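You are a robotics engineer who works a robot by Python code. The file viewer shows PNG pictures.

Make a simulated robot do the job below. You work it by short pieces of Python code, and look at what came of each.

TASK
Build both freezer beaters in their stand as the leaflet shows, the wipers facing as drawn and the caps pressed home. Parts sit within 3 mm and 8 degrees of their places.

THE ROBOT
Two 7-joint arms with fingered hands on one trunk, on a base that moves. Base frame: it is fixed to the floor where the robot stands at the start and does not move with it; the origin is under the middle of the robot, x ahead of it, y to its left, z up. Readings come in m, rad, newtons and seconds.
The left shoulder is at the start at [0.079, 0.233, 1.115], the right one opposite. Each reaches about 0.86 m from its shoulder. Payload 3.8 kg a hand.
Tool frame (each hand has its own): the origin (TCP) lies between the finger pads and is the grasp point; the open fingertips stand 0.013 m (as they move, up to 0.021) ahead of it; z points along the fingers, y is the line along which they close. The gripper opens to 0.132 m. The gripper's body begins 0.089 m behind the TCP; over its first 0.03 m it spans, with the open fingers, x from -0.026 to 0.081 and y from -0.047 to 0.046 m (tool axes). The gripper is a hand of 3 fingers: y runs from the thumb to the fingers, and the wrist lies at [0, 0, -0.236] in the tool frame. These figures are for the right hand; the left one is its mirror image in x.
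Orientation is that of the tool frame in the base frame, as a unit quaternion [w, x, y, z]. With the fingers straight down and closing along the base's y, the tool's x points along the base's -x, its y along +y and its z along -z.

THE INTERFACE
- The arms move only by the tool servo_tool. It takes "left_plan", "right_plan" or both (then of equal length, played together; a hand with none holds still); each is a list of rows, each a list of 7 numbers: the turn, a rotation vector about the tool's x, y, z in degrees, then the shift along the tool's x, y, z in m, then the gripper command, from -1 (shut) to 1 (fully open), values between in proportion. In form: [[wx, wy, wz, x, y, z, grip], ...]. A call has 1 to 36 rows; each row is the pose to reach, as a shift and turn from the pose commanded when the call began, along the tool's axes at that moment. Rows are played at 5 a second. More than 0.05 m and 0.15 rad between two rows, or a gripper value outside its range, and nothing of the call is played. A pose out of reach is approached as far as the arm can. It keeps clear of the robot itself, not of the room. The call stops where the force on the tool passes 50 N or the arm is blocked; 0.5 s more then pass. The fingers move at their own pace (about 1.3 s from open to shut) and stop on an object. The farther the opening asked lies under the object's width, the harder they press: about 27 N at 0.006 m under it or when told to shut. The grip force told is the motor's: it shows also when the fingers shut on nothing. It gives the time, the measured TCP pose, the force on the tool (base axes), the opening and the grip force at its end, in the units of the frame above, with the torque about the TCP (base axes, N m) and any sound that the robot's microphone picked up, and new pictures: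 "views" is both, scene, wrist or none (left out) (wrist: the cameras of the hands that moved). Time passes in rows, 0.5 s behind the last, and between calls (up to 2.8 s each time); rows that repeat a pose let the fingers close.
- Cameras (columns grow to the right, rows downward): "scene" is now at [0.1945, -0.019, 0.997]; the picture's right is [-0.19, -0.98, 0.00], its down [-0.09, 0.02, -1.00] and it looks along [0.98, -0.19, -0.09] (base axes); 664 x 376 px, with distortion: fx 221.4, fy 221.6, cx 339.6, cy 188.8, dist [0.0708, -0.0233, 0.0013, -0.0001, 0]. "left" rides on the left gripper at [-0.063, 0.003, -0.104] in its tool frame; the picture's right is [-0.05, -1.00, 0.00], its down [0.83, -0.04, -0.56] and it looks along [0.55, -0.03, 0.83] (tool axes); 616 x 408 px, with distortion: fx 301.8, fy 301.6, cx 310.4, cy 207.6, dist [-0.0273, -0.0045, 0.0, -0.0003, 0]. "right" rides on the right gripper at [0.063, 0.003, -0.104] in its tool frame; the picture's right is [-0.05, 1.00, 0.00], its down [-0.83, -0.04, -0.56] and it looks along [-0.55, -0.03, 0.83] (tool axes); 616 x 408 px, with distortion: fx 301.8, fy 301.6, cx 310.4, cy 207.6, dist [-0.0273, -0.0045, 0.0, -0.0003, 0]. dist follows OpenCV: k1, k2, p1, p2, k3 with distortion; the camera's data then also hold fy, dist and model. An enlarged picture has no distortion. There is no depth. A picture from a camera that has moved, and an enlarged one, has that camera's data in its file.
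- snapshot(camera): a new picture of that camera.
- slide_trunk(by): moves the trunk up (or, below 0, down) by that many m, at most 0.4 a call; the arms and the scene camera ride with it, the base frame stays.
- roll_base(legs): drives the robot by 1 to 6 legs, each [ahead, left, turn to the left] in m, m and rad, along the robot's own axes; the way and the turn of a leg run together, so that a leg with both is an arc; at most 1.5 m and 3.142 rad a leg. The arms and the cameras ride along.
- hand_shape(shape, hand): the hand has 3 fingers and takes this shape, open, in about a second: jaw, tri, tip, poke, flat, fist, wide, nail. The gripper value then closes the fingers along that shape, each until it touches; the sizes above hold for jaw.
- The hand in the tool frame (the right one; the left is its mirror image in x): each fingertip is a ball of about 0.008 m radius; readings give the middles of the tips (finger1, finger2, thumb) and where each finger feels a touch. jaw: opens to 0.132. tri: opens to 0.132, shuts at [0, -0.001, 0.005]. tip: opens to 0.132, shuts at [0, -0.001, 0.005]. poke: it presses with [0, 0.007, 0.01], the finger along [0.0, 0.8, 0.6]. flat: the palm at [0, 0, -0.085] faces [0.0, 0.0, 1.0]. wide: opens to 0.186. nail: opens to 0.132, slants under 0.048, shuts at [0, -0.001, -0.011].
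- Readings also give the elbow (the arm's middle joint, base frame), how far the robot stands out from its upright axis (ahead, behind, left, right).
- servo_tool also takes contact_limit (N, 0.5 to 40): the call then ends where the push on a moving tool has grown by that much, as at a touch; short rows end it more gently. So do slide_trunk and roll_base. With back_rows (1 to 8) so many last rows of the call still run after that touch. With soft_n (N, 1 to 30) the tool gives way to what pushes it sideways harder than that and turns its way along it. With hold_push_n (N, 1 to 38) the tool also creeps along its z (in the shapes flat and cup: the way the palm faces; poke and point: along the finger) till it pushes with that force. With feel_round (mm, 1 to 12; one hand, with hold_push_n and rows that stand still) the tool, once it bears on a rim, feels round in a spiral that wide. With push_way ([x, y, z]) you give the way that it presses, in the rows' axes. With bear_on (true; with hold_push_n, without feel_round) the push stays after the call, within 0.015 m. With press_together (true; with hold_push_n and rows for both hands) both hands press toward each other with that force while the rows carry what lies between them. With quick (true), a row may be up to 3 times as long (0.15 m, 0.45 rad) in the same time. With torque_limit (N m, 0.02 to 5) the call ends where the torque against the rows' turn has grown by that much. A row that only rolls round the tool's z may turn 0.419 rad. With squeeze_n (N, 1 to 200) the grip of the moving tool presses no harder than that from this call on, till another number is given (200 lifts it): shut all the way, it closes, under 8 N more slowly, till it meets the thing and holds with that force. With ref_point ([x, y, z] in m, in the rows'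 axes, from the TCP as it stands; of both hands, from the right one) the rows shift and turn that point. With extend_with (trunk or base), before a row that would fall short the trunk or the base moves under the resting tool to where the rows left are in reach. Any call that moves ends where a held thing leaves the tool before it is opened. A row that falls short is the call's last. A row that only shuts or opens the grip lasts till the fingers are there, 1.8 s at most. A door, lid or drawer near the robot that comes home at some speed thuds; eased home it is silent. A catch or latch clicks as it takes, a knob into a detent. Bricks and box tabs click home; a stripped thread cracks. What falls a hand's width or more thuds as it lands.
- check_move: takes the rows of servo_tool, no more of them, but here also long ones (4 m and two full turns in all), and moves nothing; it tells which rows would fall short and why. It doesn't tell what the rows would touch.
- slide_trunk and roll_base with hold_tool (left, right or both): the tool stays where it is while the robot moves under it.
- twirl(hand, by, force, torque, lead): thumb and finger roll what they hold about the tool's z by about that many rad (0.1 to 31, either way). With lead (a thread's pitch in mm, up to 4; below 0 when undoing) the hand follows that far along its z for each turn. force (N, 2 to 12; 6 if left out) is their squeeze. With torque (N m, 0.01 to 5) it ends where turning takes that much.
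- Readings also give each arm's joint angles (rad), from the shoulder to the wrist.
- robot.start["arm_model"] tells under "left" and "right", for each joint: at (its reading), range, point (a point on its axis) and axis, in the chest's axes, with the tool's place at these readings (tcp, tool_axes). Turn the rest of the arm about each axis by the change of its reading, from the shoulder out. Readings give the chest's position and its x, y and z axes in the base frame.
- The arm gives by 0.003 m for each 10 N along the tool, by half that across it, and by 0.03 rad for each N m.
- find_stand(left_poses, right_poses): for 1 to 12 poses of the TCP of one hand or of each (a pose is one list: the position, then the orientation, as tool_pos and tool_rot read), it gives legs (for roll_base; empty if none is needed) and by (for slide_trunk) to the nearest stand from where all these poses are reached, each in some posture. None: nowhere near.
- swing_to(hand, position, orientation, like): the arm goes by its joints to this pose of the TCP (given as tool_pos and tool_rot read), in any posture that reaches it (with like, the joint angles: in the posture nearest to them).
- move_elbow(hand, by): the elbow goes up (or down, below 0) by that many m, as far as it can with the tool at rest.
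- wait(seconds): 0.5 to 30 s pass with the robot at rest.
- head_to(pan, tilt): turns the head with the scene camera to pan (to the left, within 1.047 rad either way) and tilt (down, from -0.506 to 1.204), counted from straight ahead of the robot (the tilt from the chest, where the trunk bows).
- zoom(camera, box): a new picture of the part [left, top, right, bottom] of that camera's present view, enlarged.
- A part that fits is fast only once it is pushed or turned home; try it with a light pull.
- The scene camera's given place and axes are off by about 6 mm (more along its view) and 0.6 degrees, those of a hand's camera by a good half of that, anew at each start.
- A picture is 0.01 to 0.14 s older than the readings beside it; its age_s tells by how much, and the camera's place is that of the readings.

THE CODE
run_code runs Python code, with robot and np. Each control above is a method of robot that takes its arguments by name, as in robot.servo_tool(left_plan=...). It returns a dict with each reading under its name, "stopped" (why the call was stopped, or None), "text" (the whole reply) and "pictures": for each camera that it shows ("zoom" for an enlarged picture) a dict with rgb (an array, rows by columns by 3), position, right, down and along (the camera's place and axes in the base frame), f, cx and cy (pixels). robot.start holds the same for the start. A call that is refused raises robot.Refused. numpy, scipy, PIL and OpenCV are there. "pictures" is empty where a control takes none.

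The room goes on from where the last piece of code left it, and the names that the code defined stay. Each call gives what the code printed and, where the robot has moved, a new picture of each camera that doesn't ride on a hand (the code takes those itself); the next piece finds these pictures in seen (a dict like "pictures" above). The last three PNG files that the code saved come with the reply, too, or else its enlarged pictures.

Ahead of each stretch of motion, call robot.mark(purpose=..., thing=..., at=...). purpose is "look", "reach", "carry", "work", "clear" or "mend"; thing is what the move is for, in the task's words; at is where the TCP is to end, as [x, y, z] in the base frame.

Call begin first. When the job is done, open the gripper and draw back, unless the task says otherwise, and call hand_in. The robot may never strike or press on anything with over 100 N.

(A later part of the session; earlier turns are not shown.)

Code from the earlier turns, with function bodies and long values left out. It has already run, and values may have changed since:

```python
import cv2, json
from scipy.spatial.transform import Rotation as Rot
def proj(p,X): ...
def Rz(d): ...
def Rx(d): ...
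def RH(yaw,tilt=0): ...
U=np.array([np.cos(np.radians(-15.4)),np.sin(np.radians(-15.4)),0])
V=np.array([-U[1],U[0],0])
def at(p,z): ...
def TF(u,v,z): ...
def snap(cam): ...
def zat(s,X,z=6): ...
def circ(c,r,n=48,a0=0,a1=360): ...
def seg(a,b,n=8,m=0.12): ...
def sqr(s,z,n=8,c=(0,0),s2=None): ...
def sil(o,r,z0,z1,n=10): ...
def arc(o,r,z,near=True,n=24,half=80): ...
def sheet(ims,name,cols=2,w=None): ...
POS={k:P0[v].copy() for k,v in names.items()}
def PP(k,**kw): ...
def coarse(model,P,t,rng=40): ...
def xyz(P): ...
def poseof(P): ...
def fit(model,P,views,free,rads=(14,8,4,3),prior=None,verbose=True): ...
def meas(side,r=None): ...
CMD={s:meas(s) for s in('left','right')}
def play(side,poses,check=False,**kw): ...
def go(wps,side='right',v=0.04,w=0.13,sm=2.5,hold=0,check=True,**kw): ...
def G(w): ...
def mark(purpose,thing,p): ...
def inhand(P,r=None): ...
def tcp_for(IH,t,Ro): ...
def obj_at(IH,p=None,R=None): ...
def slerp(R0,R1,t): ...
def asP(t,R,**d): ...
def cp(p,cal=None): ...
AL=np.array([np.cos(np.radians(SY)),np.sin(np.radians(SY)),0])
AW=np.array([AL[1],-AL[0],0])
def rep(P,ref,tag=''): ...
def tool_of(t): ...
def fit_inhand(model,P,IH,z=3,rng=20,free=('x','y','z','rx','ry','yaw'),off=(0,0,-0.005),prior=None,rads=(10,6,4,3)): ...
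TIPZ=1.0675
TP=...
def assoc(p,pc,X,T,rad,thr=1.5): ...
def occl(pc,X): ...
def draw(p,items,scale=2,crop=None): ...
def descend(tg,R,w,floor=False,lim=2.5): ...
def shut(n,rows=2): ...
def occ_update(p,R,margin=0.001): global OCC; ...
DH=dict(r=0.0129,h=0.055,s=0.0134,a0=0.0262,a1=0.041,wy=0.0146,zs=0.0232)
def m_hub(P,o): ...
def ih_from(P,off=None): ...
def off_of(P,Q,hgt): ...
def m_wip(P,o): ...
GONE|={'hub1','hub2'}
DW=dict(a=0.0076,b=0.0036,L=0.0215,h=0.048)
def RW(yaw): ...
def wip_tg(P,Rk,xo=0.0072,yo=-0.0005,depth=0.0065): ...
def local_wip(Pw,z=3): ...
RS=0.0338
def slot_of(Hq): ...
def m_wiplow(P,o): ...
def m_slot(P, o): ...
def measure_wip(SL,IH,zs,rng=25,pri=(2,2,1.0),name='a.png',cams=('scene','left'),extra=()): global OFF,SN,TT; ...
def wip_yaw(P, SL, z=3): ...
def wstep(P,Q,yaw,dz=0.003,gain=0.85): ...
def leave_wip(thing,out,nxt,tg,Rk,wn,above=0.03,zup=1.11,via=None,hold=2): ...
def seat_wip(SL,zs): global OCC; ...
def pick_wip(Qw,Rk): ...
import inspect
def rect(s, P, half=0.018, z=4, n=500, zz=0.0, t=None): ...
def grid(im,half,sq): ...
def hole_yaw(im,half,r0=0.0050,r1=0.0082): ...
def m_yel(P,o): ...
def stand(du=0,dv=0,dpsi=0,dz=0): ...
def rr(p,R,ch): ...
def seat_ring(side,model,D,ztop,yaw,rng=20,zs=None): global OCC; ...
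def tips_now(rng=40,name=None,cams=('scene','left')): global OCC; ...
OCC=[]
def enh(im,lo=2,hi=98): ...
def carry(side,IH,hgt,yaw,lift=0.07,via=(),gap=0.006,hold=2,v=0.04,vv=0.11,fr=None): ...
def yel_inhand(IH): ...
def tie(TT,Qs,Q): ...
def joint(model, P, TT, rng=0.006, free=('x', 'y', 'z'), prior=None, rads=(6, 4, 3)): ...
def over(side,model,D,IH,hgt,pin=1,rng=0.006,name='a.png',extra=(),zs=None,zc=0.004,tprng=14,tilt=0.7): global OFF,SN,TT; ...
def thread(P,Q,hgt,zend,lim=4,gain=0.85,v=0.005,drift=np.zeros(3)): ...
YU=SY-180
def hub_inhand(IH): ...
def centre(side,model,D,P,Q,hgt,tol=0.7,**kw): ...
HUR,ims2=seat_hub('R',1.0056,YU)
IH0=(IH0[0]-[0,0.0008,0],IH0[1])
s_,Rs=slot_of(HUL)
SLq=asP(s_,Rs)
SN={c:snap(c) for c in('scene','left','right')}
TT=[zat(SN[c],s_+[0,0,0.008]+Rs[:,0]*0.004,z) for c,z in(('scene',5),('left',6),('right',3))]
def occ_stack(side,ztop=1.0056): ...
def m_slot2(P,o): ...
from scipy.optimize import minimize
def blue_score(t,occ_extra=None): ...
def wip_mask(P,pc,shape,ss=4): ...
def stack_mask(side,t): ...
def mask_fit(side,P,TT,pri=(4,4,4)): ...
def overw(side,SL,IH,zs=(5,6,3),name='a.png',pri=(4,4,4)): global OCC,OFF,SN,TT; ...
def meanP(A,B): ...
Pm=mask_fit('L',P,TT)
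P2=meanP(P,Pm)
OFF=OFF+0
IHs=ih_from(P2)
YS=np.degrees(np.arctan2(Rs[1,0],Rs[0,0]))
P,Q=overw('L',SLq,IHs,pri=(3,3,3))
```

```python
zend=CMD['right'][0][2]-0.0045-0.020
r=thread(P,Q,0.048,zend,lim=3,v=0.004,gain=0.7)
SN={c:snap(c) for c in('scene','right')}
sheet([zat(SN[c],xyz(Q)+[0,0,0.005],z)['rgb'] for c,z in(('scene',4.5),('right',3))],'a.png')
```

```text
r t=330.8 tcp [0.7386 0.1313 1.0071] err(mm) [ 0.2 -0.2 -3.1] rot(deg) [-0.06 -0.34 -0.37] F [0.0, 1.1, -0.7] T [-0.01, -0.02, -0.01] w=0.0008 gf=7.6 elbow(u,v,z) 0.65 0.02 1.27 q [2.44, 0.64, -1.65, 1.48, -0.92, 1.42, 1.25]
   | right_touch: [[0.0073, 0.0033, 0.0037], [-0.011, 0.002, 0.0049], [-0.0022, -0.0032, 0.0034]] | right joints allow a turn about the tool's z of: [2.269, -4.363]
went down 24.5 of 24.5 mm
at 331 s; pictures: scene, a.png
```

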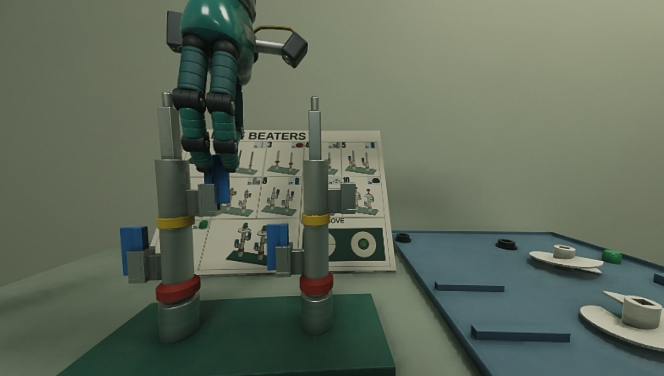

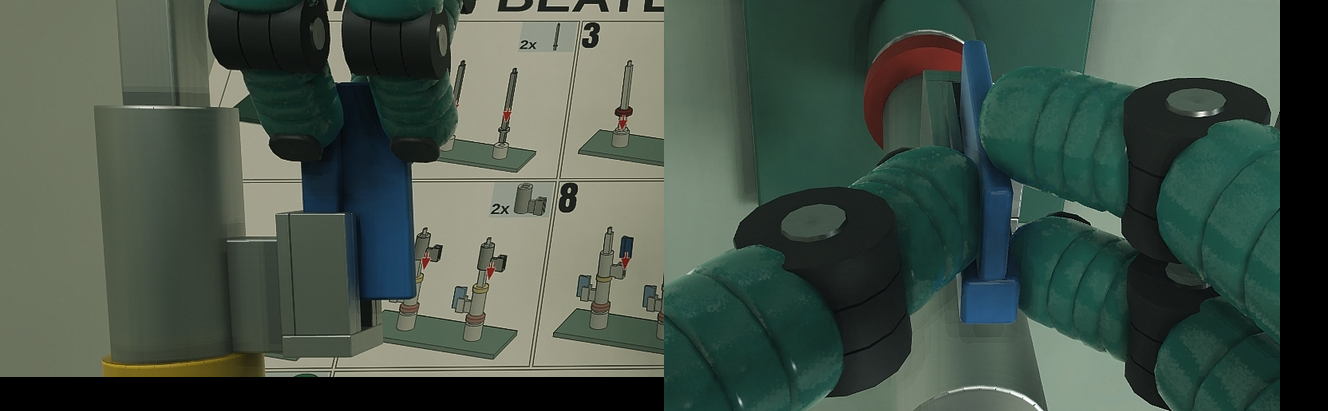

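```python
SLUL=SLq
Rk=RW(-15.5); Pw=dict(PP('wip2'),yaw=-15.5,rx=0.,ry=0.,vis=0.033,**DW); Pw['z']=0.8716
tg=wip_tg(Pw,Rk,xo=0.0075,yo=0.0008,depth=0.006)
r=leave_wip('upper wiper of the left beater',np.zeros(3),'upper wiper',tg,Rk,0.02,zup=1.112,via=TF(0.69,0.06,1.112))
Qw,im0=local_wip(Pw)
OCC=[]; s=snap('scene'); t0,Rs=poseof(SLUL); t=zat(s,t0+Rs[:,0]*0.005-[0,0,0.004],5)
q=fit(m_slot,coarse(m_slot,SLUL,t,14),[t],['y','z'],rads=(5,3),verbose=False); m=lambda P,o:m_wip(dict(P,vis=0.019),o)
W=asP(xyz(q)+Rs[:,2]*0.0214,Rs,**DW); W=fit(m,coarse(m,W,t,12),[t],['y','z','ry'],rads=(5,3),verbose=False); rep(W,xyz(q),'wiper top vs slot top:')
sheet([im0,draw(t,[(m,W),(m_slot,q)],1)],'a.png',2)
```

```text
r t=332.1 tcp [0.7386 0.1313 1.0074] err(mm) [ 0.2 -0.2 -2.8] rot(deg) [-0.05 -0.34 -0.21] F [0.2, -0.5, -0.5] T [0.03, -0.01, -0.02] w=0.0195 gf=0.1 elbow(u,v,z) 0.65 0.03 1.27 q [2.44, 0.64, -1.65, 1.48, -0.92, 1.42, 1.25]
   | left_mean force: [-0.05, -0.01, 0.2] | right_mean force: [0.31, 0.03, 0.16] | right joints allow a turn about the tool's z of: [2.269, -4.363]
r t=337.2 tcp [ 0.5668 -0.4518  0.8991] err(mm) [-0.5  1.4 -0.8] rot(deg) [-0.06 -0.18  0.04] F [-0.6, -0.1, -0.4] T [-0.02, -0.04, -0.01] w=0.0189 gf=0.1 elbow(u,v,z) 0.39 -0.34 1.19 q [2.06, 2.2, -1.82, 2.03, -1.51, 1.46, -1.14]
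   | left_mean force: [0.23, -0.27, 0.3] | right_mean force: [0.1, -0.23, 0.12] | right joints allow a turn about the tool's z of: [4.014, -1.745]
shift mm [ 0.6 -1.7  0. ]  x=0.5601 y=-0.4542 z=0.8716 yaw=-15.50 rx=-0.25 ry=-2.60 vis=0.0330 a=0.0076 b=0.0036 L=0.0215 h=0.0480 _med=0.44 _n=92.00 _in=0.76
wiper top vs slot top: offset away 0.10 left 0.44 up 22.20 mm | lean away -0.02 left -0.21 deg | yaw-SY 179.64 | med 0.54 in 0.64
at 337 s; pictures: scene, a.png
```

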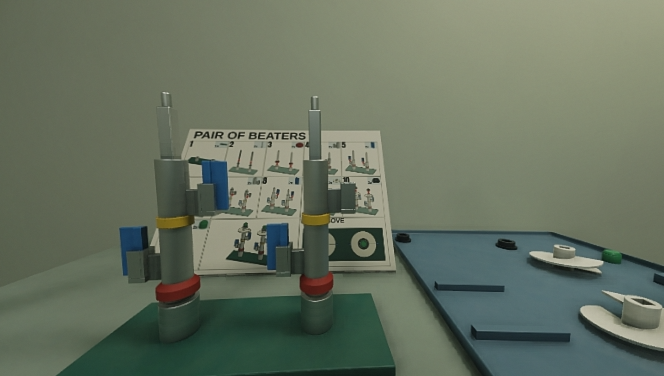

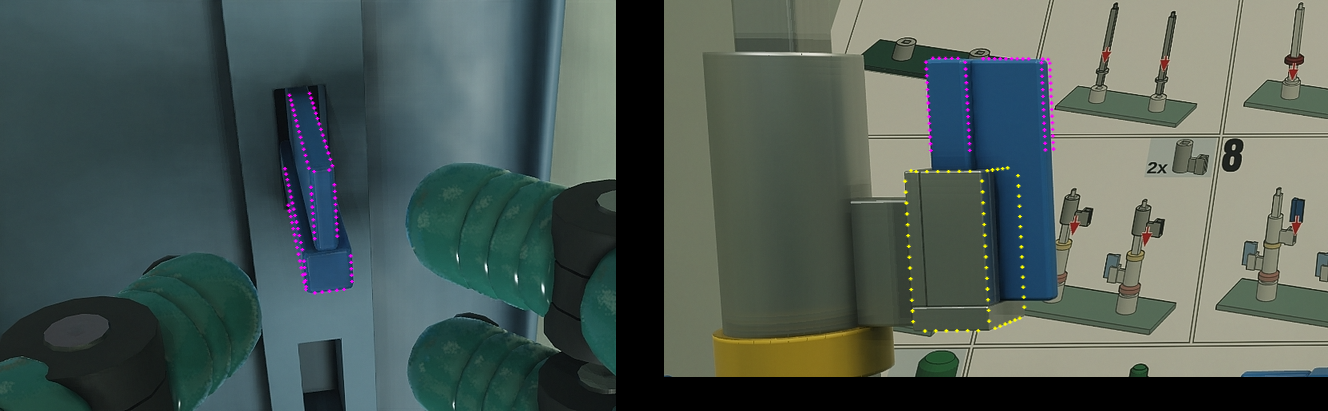

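```python
Q2=dict(Qw,x=Qw['x']-0.0008*U[0],y=Qw['y']-0.0008*U[1])
Pw,ih,im0=pick_wip(Q2,Rk)
assert abs(ih[1]-0.001)<0.003 and -0.011<ih[0]<-0.005,ih
r=shut(8,rows=3); assert r['right_grip_force']>4 and '-]' not in r['text'].split('right_touch')[1].split('\n')[0]
GONE.add('wip2'); IH0=inhand(Pw); IH0=(np.array([ih[0],IH0[0][1]-0.0008,IH0[0][2]]),IH0[1]); print((IH0[0]*1000).round(1))
CMD['right']=(meas('right')[0],CMD['right'][1])
s_,Rs=slot_of(HUR); pT,RT=tcp_for(IH0,s_+[0,0,0.058],Rz(YU)); mark('carry','upper wiper of the right beater',pT)
p0,R0=CMD['right']
r=go([(p0+[0,0,0.02],R0,-1,0.01),(p0+[0,0,0.055],R0,-1,0.03),(pT+[0,0,0.05]-0.06*AL,slerp(R0,RT,0.85),-1,0.045),(pT+[0,0,0.03]-0.005*AL,RT,-1,0.03),(pT,RT,-1,0.015)],hold=2)
SLUR=asP(s_,Rs); OFF=np.zeros(3); P,Q=overw('R',SLUR,IH0)
```

```text
r t=339.0 tcp [ 0.5688 -0.4547  0.8692] err(mm) [ 0.6  0.6 -0.7] rot(deg) [-0.06 -0.18  0.04] F [0.4, -0.6, 0.1] T [0.0, 0.01, 0.01] w=0.0189 gf=0.0 elbow(u,v,z) 0.40 -0.34 1.19 q [2.0, 2.17, -1.88, 2.02, -1.54, 1.35, -1.13]
   | right joints allow a turn about the tool's z of: [4.014, -1.745]
before closing, wiper in hand mm [-8.8  1.1 -2. ] 0.6
r t=340.6 tcp [ 0.5687 -0.4547  0.8694] err(mm) [ 0.5  0.6 -0.5] rot(deg) [-0.06 -0.18  0.04] F [-0.5, -0.3, 0.0] T [0.01, 0.0, -0.01] w=0.0029 gf=8.2 elbow(u,v,z) 0.40 -0.34 1.19 q [2.0, 2.17, -1.88, 2.02, -1.54, 1.35, -1.13]
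   | left_mean force: [0.03, 0.08, -0.11] | right_mean force: [0.08, 0.11, 0.05] | right_touch: [[0.0084, 0.001, 0.0046], [-0.0104, 0.0033, 0.0042], [-0.0036, -0.0038, 0.004]] | right joints allow a turn about the tool's z of: [4.014, -1.745]
   tips [[0.0132, 0.0068, 0.0055], [-0.0124, 0.0086, 0.0051], [0.0005, -0.0102, 0.003]]
[-8.8  0.2 -1.8]
r t=345.1 tcp [ 0.708  -0.0044  1.0381] err(mm) [-0.9 -1.4 -0.1] rot(deg) [ 0.03 -0.13 -0.39] F [0.6, -0.2, -0.2] T [0.01, 0.0, -0.05] w=0.0030 gf=8.1 elbow(u,v,z) 0.64 -0.11 1.28 q [2.44, 1.06, -1.63, 1.8, -0.92, 1.5, 1.34]
   | left_mean force: [0.38, 0.18, 0.31] | right_mean force: [0.34, -0.42, -0.51] | right_touch: [[0.0081, 0.0013, 0.0039], [-0.0112, 0.0039, 0.0043], [-0.0026, -0.004, 0.0042]] | right joints allow a turn about the tool's z of: [2.094, -4.538]
slot fits [0.6, 0.93, 0.75] shifts [array([-0. , -0.1, -0.3]), array([-0.2,  0.2, -0.6]), array([ 1. ,  0.2, -0. ])]
by outline:     offset away -0.89 left -1.12 up 10.93 mm | lean away 2.16 left 0.82 deg | yaw-SY -179.40 | med 0.00 in 0.00
bottom vs slot: offset away -0.60 left -1.14 up 10.51 mm | lean away 1.78 left 0.92 deg | yaw-SY 178.70 | med 0.41 in 0.77
at 345 s; pictures: scene, a.png
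```

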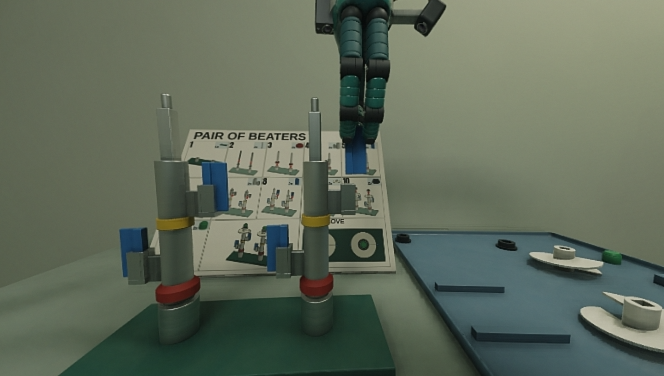

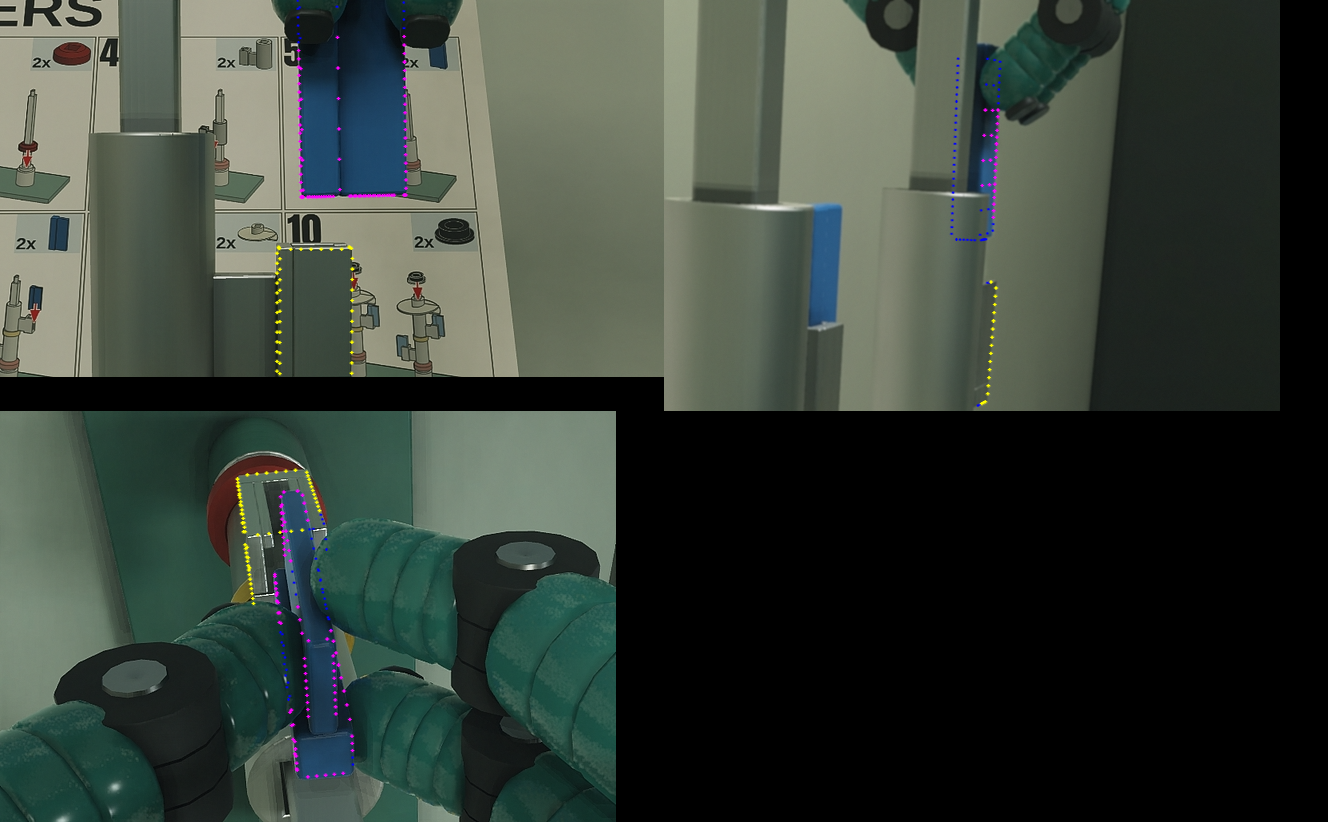

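```python
P2=meanP(P,mask_fit('R',P,TT)); IHs=ih_from(P2); YS=np.degrees(np.arctan2(Rs[1,0],Rs[0,0]))
r=wstep(P2,Q,YS,dz=0.004)
P,Q=overw('R',SLUR,IHs,pri=(3,3,3),name='b.png'); e=off_of(P,Q,0.048)
if np.abs(e[:2]).max()<1.1:
    zend=CMD['right'][0][2]-e[2]*0.001-0.020
    r=thread(P,Q,0.048,zend,lim=3,v=0.004,gain=0.75)
    SN={c:snap(c) for c in('scene','right')}
    sheet([zat(SN[c],xyz(Q)+[0,0,0.005],z)['rgb'] for c,z in(('scene',4.5),('right',3))],'a.png')
```

```text
r t=346.7 tcp [ 0.7072 -0.0036  1.0315] err(mm) [-0.8 -1.   0.2] rot(deg) [-0.31 -0.01 -0.09] F [-0.4, 0.8, -0.6] T [0.02, -0.01, -0.02] w=0.0024 gf=7.7 elbow(u,v,z) 0.64 -0.12 1.28 q [2.44, 1.08, -1.63, 1.84, -0.96, 1.46, 1.36]
   | right_touch: [[0.0092, 0.0013, 0.0039], [-0.0115, 0.0021, 0.004], [-0.0029, -0.0045, 0.0038]] | right joints allow a turn about the tool's z of: [1.92, -4.538]
slot fits [0.52, 0.89, 0.61] shifts [array([-0. , -0.1, -0.3]), array([-0.2,  0.3, -0.7]), array([-0.5,  0.2,  0.2])]
by outline:     offset away -0.27 left -0.27 up 3.94 mm | lean away 0.05 left 0.57 deg | yaw-SY 179.82 | med 0.00 in 0.00
bottom vs slot: offset away 0.40 left -0.35 up 3.54 mm | lean away -0.66 left 0.72 deg | yaw-SY 177.36 | med 0.68 in 0.70
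r t=349.7 tcp [ 0.7082 -0.0035  1.0085] err(mm) [ 0.4 -1.2  0.7] rot(deg) [-0.31 -0.01 -0.09] F [-0.6, -0.8, -0.2] T [0.02, 0.01, 0.0] w=0.0026 gf=7.7 elbow(u,v,z) 0.64 -0.12 1.27 q [2.4, 1.07, -1.64, 1.88, -1.0, 1.41, 1.38]
   | right_touch: [[0.0082, 0.0009, 0.0041], [-0.011, 0.0017, 0.0039], [-0.0028, -0.004, 0.0036]] | right joints allow a turn about the tool's z of: [2.094, -4.538]
went down 23.5 of 23.5 mm
at 350 s; pictures: scene, b.png, a.png
```

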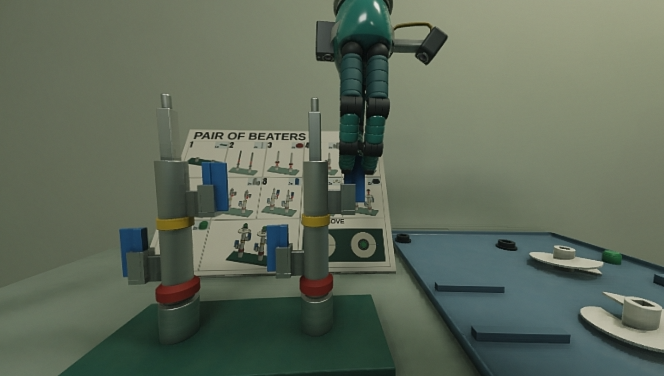

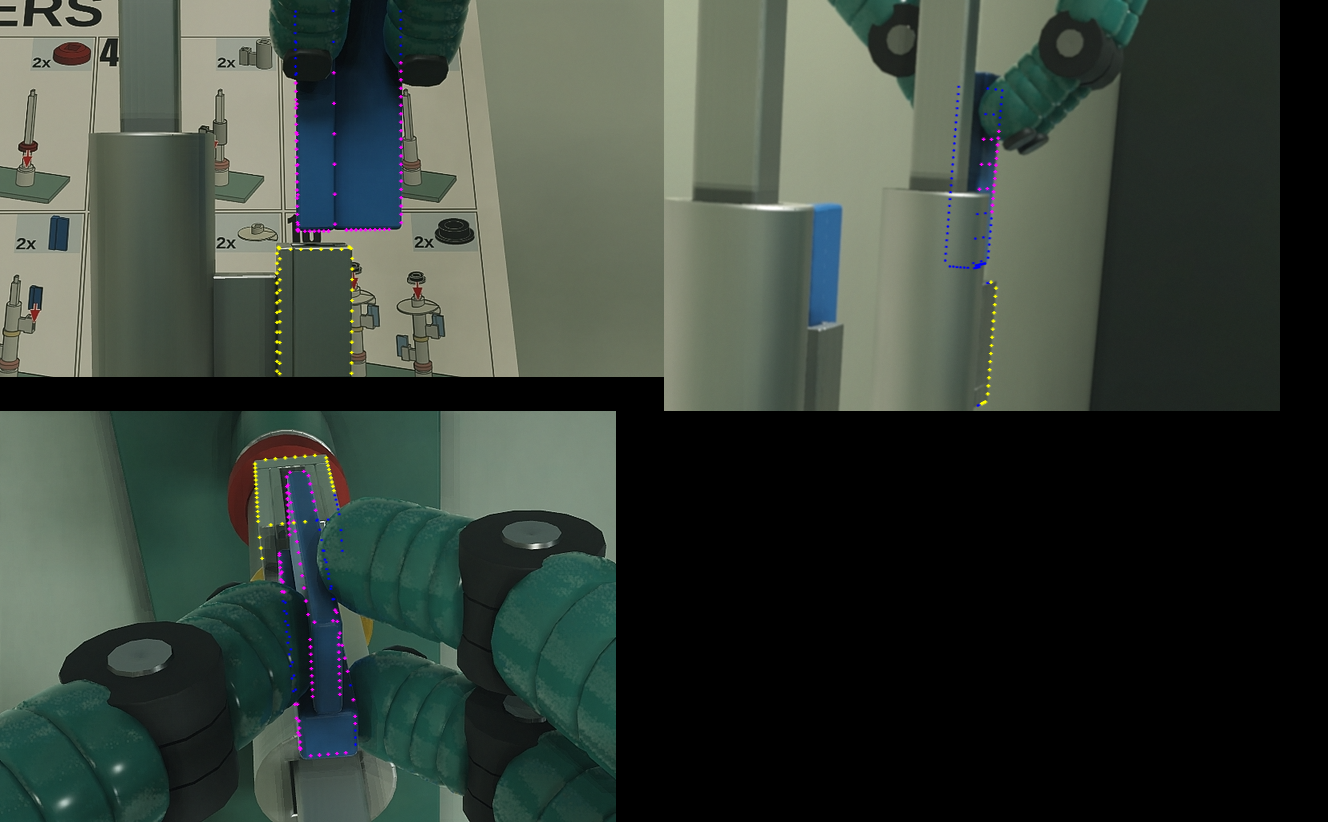

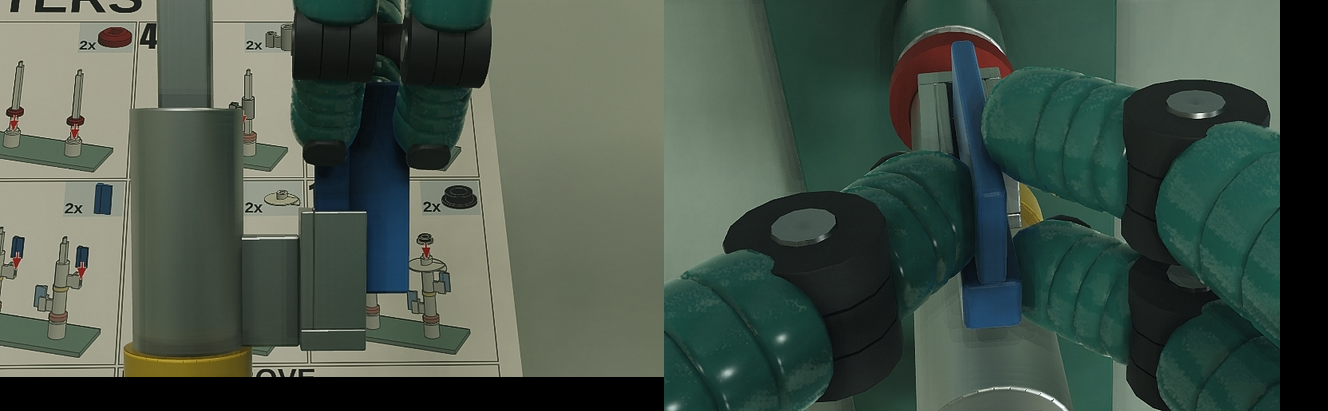

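```python
SN={c:snap(c) for c in('scene','left')}
A=[zat(SN['scene'],POS['aug1']-[0,0,0.018],5),zat(SN['scene'],POS['aug2']-[0,0,0.018],6),zat(SN['left'],POS['aug1']-[0,0,0.018],6),zat(SN['left'],POS['aug2']-[0,0,0.018],6)]
sheet([t['rgb'] for t in A],'a.png',2)
L1=robot.zoom(camera='scene',box=[205,215,315,277])['pictures']['zoom']; L2=robot.zoom(camera='left',box=[140,170,280,263])['pictures']['zoom']
sheet([L1['rgb'],L2['rgb']],'b.png',2)
```

```text
at 350 s; pictures: a.png, b.png
```

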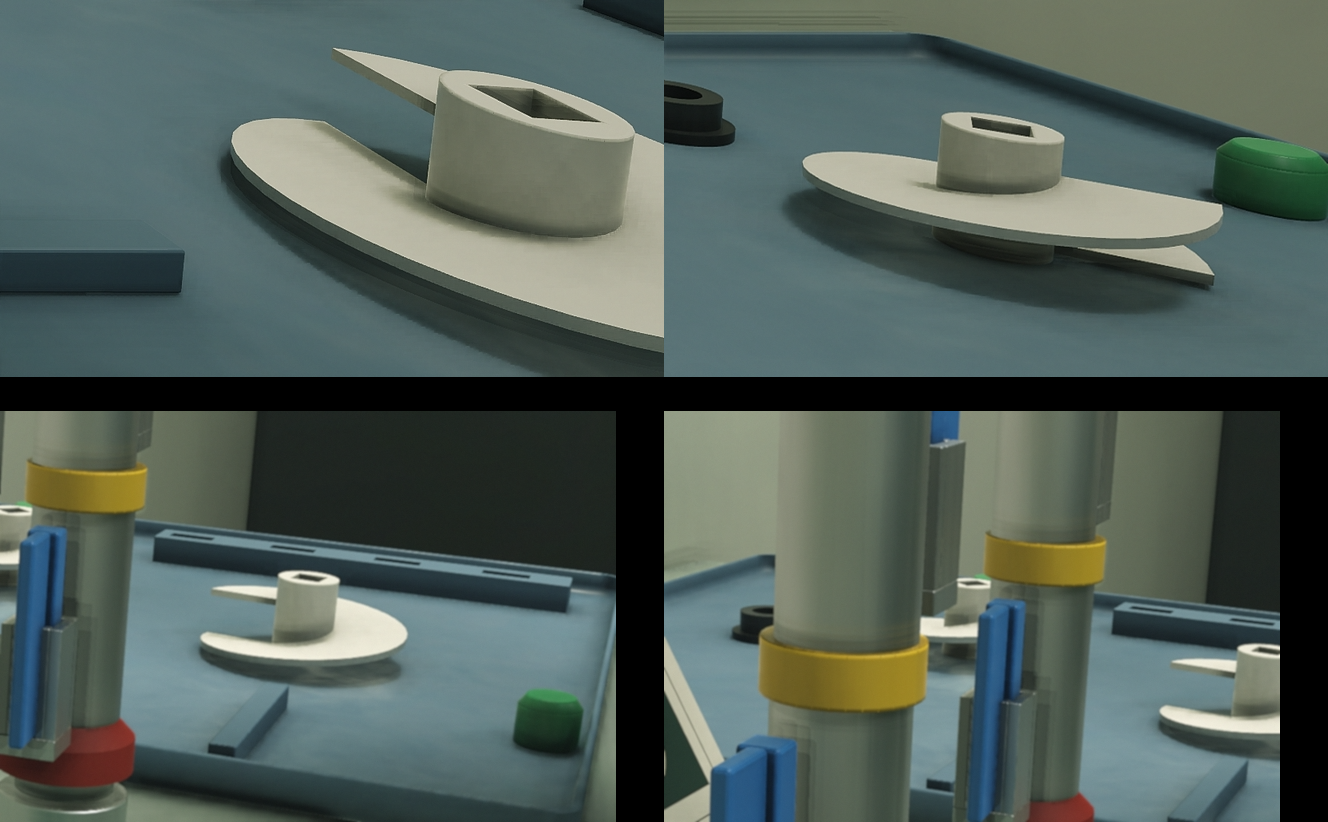

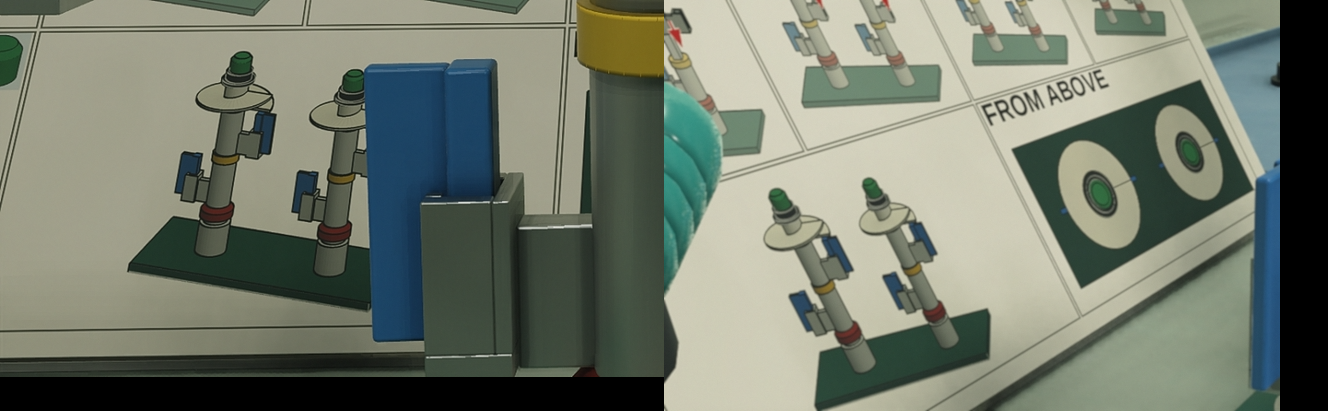

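```python
def m_aug(P,o):
    r,H,rf,z0,pt_,th=P['r'],P['h'],P['rf'],P['z0'],P['pt'],P['th']; E=[]
    ph=np.linspace(0.03,2*np.pi-0.03,70); c,s=np.cos(ph),np.sin(ph); zt=-H+z0+pt_*ph/(2*np.pi); Tn=np.c_[-s,c,np.full_like(c,pt_/(2*np.pi*rf))]
    near=(o[0]*c+o[1]*s)>rf
    top=np.c_[rf*c,rf*s,zt]; bot=top-[0,0,th]
    E.append((np.where((near|(o[2]>zt))[:,None],top,np.nan),Tn)); E.append((np.where((near|(o[2]<zt))[:,None],bot,np.nan),Tn))
    for z in(-H+z0+pt_,-H+z0): E.append(seg((r+0.003,0,z-(th if o[2]<z else 0)),(rf,0,z-(th if o[2]<z else 0)),12,0.05))
    E+=sil(o,r,-H,-0.001,20)
    if o[2]>0: E+=[circ((0,0,0),r-0.0002)]+sqr(P['s'],0)+[arc(o,r,-H)]
    elif o[2]<-H: E+=[circ((0,0,-H),r-0.0002)]+sqr(P['s'],-H)+[arc(o,r,0)]
    else: E+=[arc(o,r,0),arc(o,r,-H)]
    X=np.vstack([e[0] for e in E]); Tn=np.vstack([e[1] for e in E]); X0=np.nan_to_num(X); d=o-X0; d/=np.linalg.norm(d,axis=1)[:,None]
    q=X0[:,None,:]+np.arange(0.0015,0.10,0.0008)[None,:,None]*d[:,None,:]; rq=np.hypot(q[...,0],q[...,1]); zq=q[...,2]; zf=-H+z0+pt_*(np.arctan2(q[...,1],q[...,0])%(2*np.pi))/(2*np.pi)
    hid=(((rq<r-0.0006)&(zq<-0.0004)&(zq>-H+0.0004))|((rq<rf-0.0008)&(zq<zf-0.0002)&(zq>zf-th+0.0002))).any(1)
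    return [(np.where(hid[:,None],np.nan,X),Tn)]
OCC=[]; DA=dict(r=0.013,h=0.0358,rf=0.045,z0=0.007,pt=0.022,th=0.0025,s=0.0132)
P1=dict(PP('aug1'),yaw=-23.,**DA); P2=dict(PP('aug2'),yaw=-146.7,**DA)
P2=fit(m_aug,P2,[A[1]],['y','z','yaw','z0','pt','rf'],rads=(14,9,6,4,3))
P1=fit(m_aug,dict(P1,**{k:P2[k] for k in('z0','pt','rf')}),[A[0],A[2]],['x','y','z','yaw','z0','pt','rf','th'],rads=(14,9,6,4,3))
sheet([draw(A[0],[(m_aug,P1)],1),draw(A[1],[(m_aug,P2)],1),draw(A[2],[(m_aug,P1)],1)],'a.png',2)
```

```text
x=0.7650 y=-0.4034 z=0.8586 yaw=-146.44 r=0.0130 h=0.0358 rf=0.0440 z0=0.0043 pt=0.0201 th=0.0025 s=0.0132 _med=0.46 _n=237.00 _in=0.76
 x=0.6288 y=-0.2903 z=0.8577 yaw=-23.59 r=0.0130 h=0.0358 rf=0.0442 z0=0.0041 pt=0.0200 th=-0.0000 s=0.0132 _med=0.63 _n=444.00 _in=0.74
at 350 s; pictures: a.png
```

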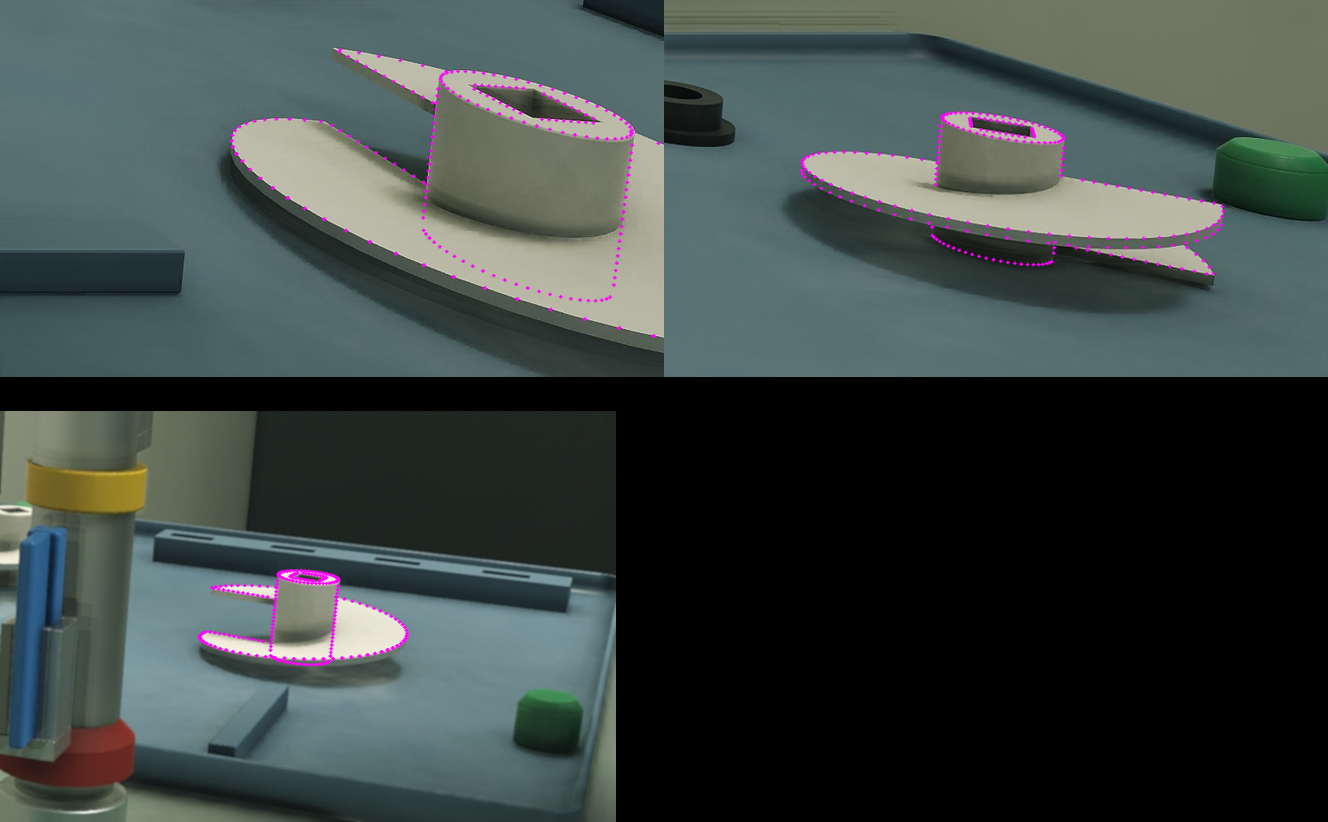

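```python
DA=dict(r=0.013,h=0.0358,rf=0.0441,z0=0.0042,pt=0.020,th=0.003,s=0.0132)
Pa=dict(x=0.6283,y=-0.289,z=0.8586,yaw=-23.6,rx=0.,ry=0.,**DA); Pa2=dict(x=P2['x'],y=P2['y'],z=0.8586,yaw=-146.4,rx=0.,ry=0.,**DA)
Rk=RH(Pa['yaw']-50)@Rx(-1.5); tg=xyz(Pa)-Rk@np.array([0,0.0035,0])*[1,1,0]
p0,R0=CMD['right']; mark('clear','upper wiper of the right beater',at(p0,1.06))
r=play('right',[(p0,R0,G(0.02))]); mark('reach','auger',tg)
r=go([(p0+[0,0,0.03]-0.003*AL,R0,G(0.02),0.02),(at(p0,1.055)-0.05*AL,slerp(R0,Rk,0.2),G(0.03),0.04),(tg+[0,0,0.09]+0.02*V,Rk,G(0.036),0.045),(tg+[0,0,0.028],Rk,G(0.036),0.022)],hold=2)
def seat_uw(SL):
    global OCC
    OCC=[]; s=snap('scene'); t0,Rs=poseof(SL); t=zat(s,t0+Rs[:,0]*0.005-[0,0,0.004],5)
    q=fit(m_slot,coarse(m_slot,SL,t,14),[t],['y','z'],rads=(5,3),verbose=False); m=lambda P,o:m_wip(dict(P,vis=0.019),o)
    W=asP(xyz(q)+Rs[:,2]*0.0214,Rs,**DW); W=fit(m,coarse(m,W,t,12),[t],['y','z','ry'],rads=(5,3),verbose=False); rep(W,xyz(q),'wiper top vs slot top:'); return draw(t,[(m,W),(m_slot,q)],1)
im0=seat_uw(SLUR)
def local_aug(Pa,z=1.6,rng=20):
    s=snap('right'); pt,Rt=tool_of(s); occ_update(pt,Rt); t=zat(s,xyz(Pa)-[0,0,0.015],z)
    Q=fit(m_aug,coarse(m_aug,Pa,t,rng),[t],['x','y','z','yaw'],rads=(8,5,3),verbose=False); ih=Rt.T@(xyz(Q)-pt)
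    print('auger shift mm',((xyz(Q)-xyz(Pa))*1000).round(1),'yaw %.1f in %.2f'%(Q['yaw'],Q['_in']),'in hand',(ih*1000).round(1),'tool vs cmd',((pt-CMD['right'][0])*1000).round(1))
    return Q,pt,draw(t,[(m_aug,Q)],1)
Qa,pt,im=local_aug(Pa)
sheet([im0,im],'a.png',2)
```

```text
r t=351.0 tcp [ 0.7084 -0.0036  1.0086] err(mm) [ 0.6 -1.3  0.8] rot(deg) [-0.31 -0.01 -0.09] F [0.4, 0.3, -0.3] T [0.03, -0.01, 0.01] w=0.0204 gf=0.0 elbow(u,v,z) 0.64 -0.12 1.27 q [2.4, 1.07, -1.64, 1.88, -1.0, 1.41, 1.38]
   | left_mean force: [-0.27, -0.15, 0.1] | right_mean force: [-0.04, -0.04, -0.04] | right joints allow a turn about the tool's z of: [2.094, -4.538]
r t=354.3 tcp [ 0.6312 -0.2873  0.8862] err(mm) [-0.5  0.7 -0.4] rot(deg) [-0.24 -0.23 -0.14] F [-0.6, 0.3, -0.4] T [0.0, 0.05, -0.02] w=0.0354 gf=0.1 elbow(u,v,z) 0.49 -0.32 1.20 q [2.05, 1.89, -1.77, 2.22, -1.42, 1.32, 0.37]
   | left_mean force: [0.01, -0.12, -0.01] | right_mean force: [0.14, -0.23, -0.11] | right joints allow a turn about the tool's z of: [2.618, -3.316]
wiper top vs slot top: offset away -0.01 left -0.13 up 21.34 mm | lean away -0.03 left -0.38 deg | yaw-SY 179.38 | med 0.46 in 0.72
auger shift mm [-0.1  0.8  0.2] yaw -22.9 in 0.93 in hand [-1.2  3.3 27.9] tool vs cmd [ 0.7 -0.2 -0. ]
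at 354 s; pictures: scene, a.png
```

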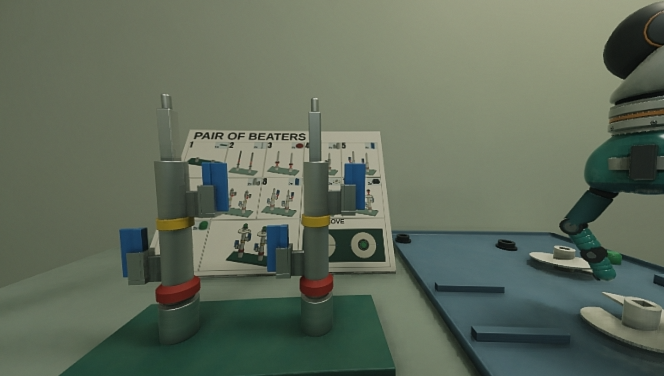

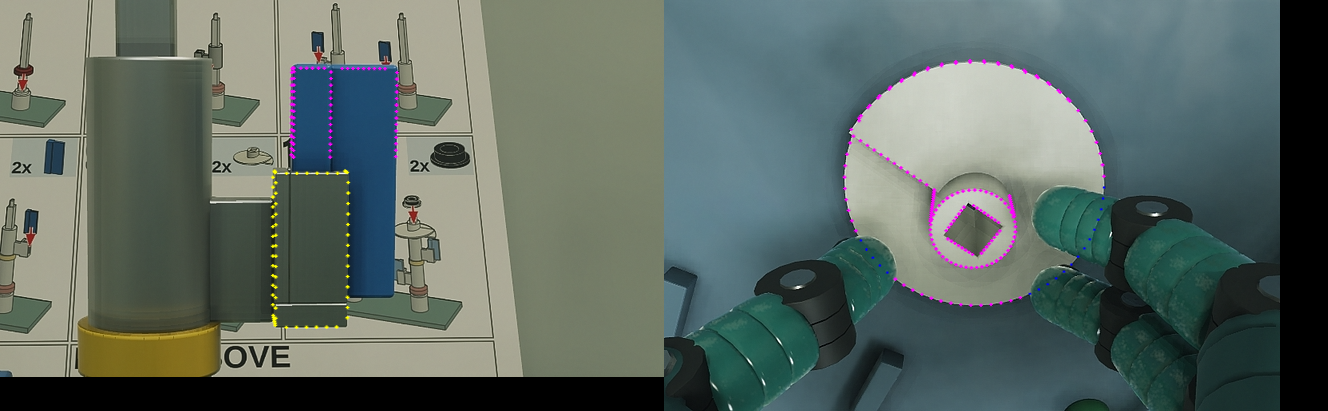

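```python
def pick_aug(Qa,pt,Rk,zt=0.0002):
    p0,R0=CMD['right']; tg=p0+(xyz(Qa)-pt)-Rk@np.array([0,0.0035,zt])
    r=descend(tg,Rk,0.036,lim=2)
    Q,pt,im=local_aug(Qa,rng=12); ih=Rk.T@(xyz(Q)-pt); print(r['right_fingertips'])
    return r,Q,ih,im
r,Qa2,ih,im=pick_aug(Qa,pt,Rk)
t=zat(snap('left'),xyz(Qa2),6); t2=zat(snap('scene'),xyz(Qa2),5)
sheet([im,t['rgb'],t2['rgb']],'a.png',2)
```

```text
r t=356.0 tcp [ 0.63   -0.2869  0.8594] err(mm) [-0.9  0.1  0.5] rot(deg) [-0.24 -0.23 -0.14] F [0.3, -0.3, -1.0] T [0.01, 0.0, 0.01] w=0.0354 gf=0.0 elbow(u,v,z) 0.50 -0.32 1.19 q [1.99, 1.86, -1.79, 2.23, -1.48, 1.25, 0.39]
   | right joints allow a turn about the tool's z of: [2.618, -3.316]
auger shift mm [-1.4 -0.1 -0.1] yaw -23.0 in 0.91 in hand [0.2 3.4 1.5] tool vs cmd [-0.9 -0.1  1.2]
[[0.0124, 0.0261, 0.0045], [-0.0117, 0.0262, 0.006], [-0.0005, -0.0263, 0.0038]]
at 356 s; pictures: scene, a.png
```

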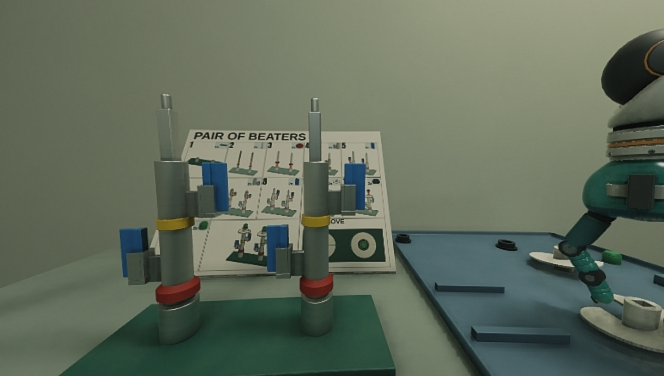

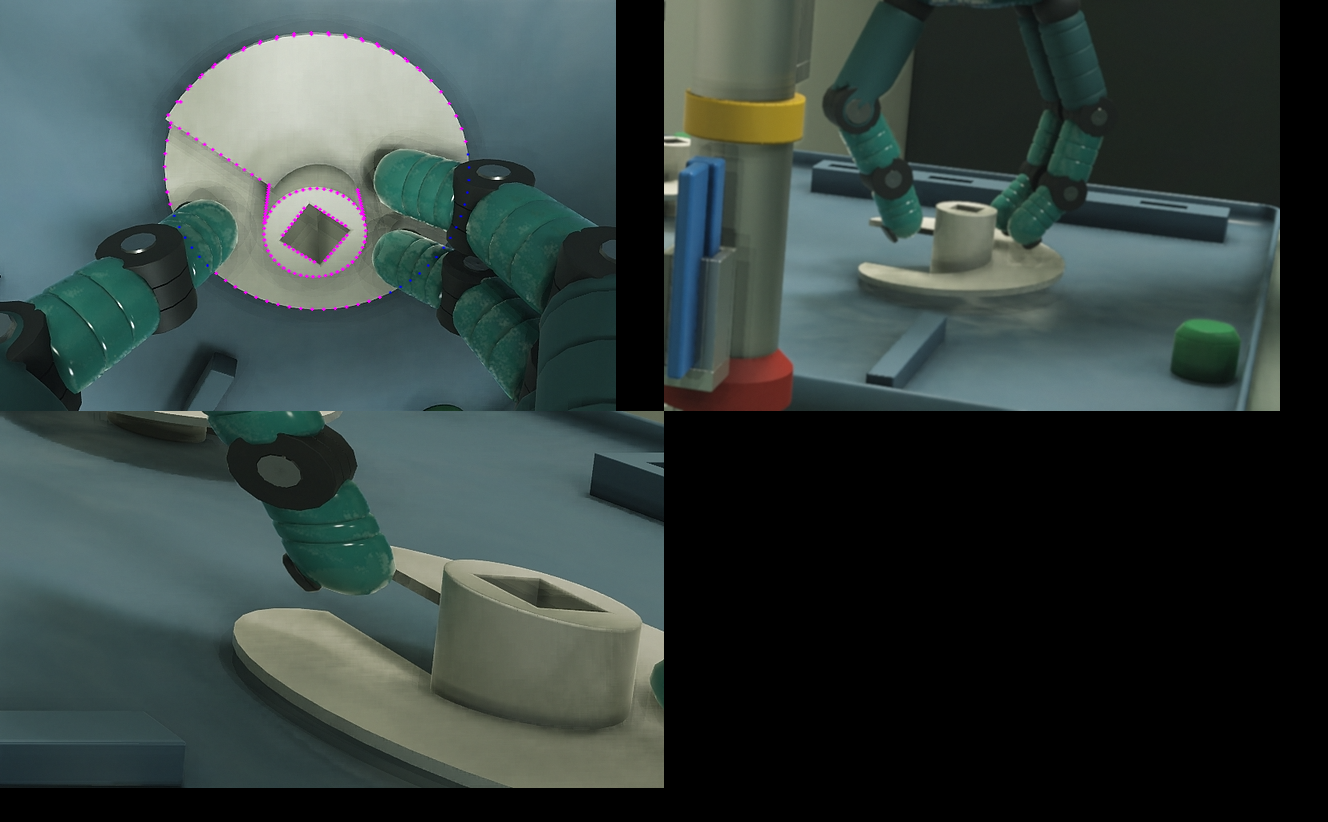

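```python
p0,R0=CMD['right']
r=play('right',[(p0-[0,0,0.0012],R0,G(0.035)),(p0-[0,0,0.002],R0,G(0.032)),(p0-[0,0,0.002],R0,-1.),(p0-[0,0,0.002],R0,-1.)],squeeze_n=14); print(r['right_fingertips'])
def aug_inhand(IH):
    IH,im=fit_inhand(m_aug,DA,IH,z=1.6,rng=15,off=(0,0,-0.015))
    s=snap('right'); pt,Rt=tool_of(s); a=hole_yaw(rect(s,asP(*obj_at(IH,pt,Rt)),z=4),0.018); print('  hole turned',round(a,1)); return (IH[0],IH[1]@Rz(a)),im
IH,im=aug_inhand((ih-[0,0,0.002],Rk.T@poseof(Qa2)[1]))
t=zat(snap('left'),xyz(Qa2),6); sheet([im,t['rgb']],'a.png',2)
```

```text
r t=358.0 tcp [ 0.631  -0.2889  0.859 ] err(mm) [ 0.1 -1.9  2.1] rot(deg) [-0.24 -0.23 -0.14] F [-0.1, 0.3, 0.0] T [0.01, 0.02, -0.03] w=0.0179 gf=14.2 elbow(u,v,z) 0.50 -0.32 1.19 q [1.98, 1.86, -1.8, 2.22, -1.48, 1.24, 0.39]
   | left_mean force: [-0.29, -0.03, -0.41] | right_mean force: [-0.34, -0.63, 1.87] | right_touch: [[0.0091, 0.0137, 0.0065], [-0.0085, 0.0116, 0.0046], [0.0, -0.0104, 0.0043]] | right joints allow a turn about the tool's z of: [2.618, -3.316]
[[0.012, 0.0172, 0.0042], [-0.0116, 0.016, 0.0054], [0.0001, -0.0177, 0.0038]]
in hand: pos mm [ 1.    2.77 -1.82] change deg [ 1.41 -3.14  2.64] axis [3.03 2.97] med 0.34 in 0.88
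  hole turned -0.0
at 358 s; pictures: scene, a.png
```

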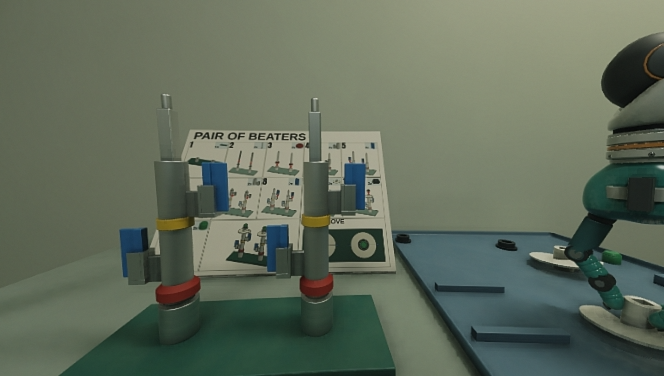

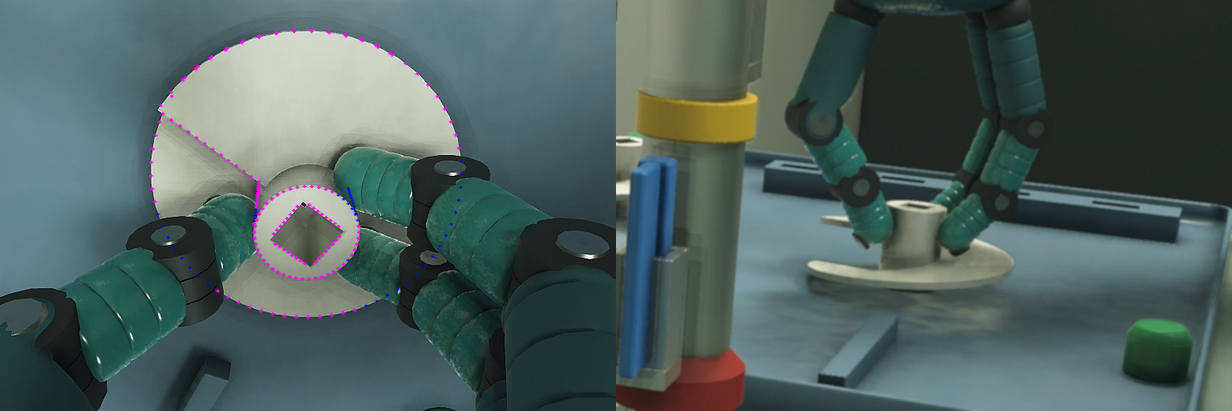

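```python
GONE.add('aug1'); TP['L'].update(x=POS['sockL'][0],y=POS['sockL'][1],z=1.054)
pT,RT=tcp_for(IH,at(POS['sockL'],TIPZ+0.043),Rz(YU)); mark('carry','auger',pT)
r=carry('L',IH,0.0358,YU,lift=0.06,gap=0.008,vv=0.10,fr=0.7)
IH,im=aug_inhand(IH)
OFF=np.zeros(3); P,Q=over('L',m_aug,DA,IH,0.0358,zs=(2.8,3),zc=0.012,extra=[im],tprng=20,tilt=0.7)
```

```text
r t=363.1 tcp [0.7492 0.1725 1.1093] err(mm) [-0.3 -1.   0. ] rot(deg) [ 0.02 -0.26 -0.25] F [-0.1, -1.1, -0.2] T [-0.01, -0.01, -0.01] w=0.0178 gf=13.6 elbow(u,v,z) 0.61 0.08 1.31 q [2.62, 0.47, -1.65, 1.12, -0.81, 1.63, 2.15]
   | left_mean force: [-0.05, 0.0, -0.12] | right_mean force: [0.21, -0.03, -0.34] | right_touch: [[0.0084, 0.012, 0.005], [-0.0081, 0.0115, 0.0056], [-0.0005, -0.0117, 0.0036]] | right joints allow a turn about the tool's z of: [1.222, -5.236]
in hand: pos mm [ 0.98  2.83 -2.2 ] change deg [0.33 0.43 0.16] axis [2.59 3.31] med 0.35 in 0.77
  hole turned -0.0
tip away 0.48 left -0.18 up 0.18 | side views tilt it 0.6 -0.4 | hand off [ 0.  -1.  -0.8]
bottom vs shoulder: offset away 0.03 left -1.28 up 20.86 mm | lean away -0.45 left 0.90 deg | yaw-SY 179.88 | med 0.52 in 0.75
at 363 s; pictures: scene, a.png
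```

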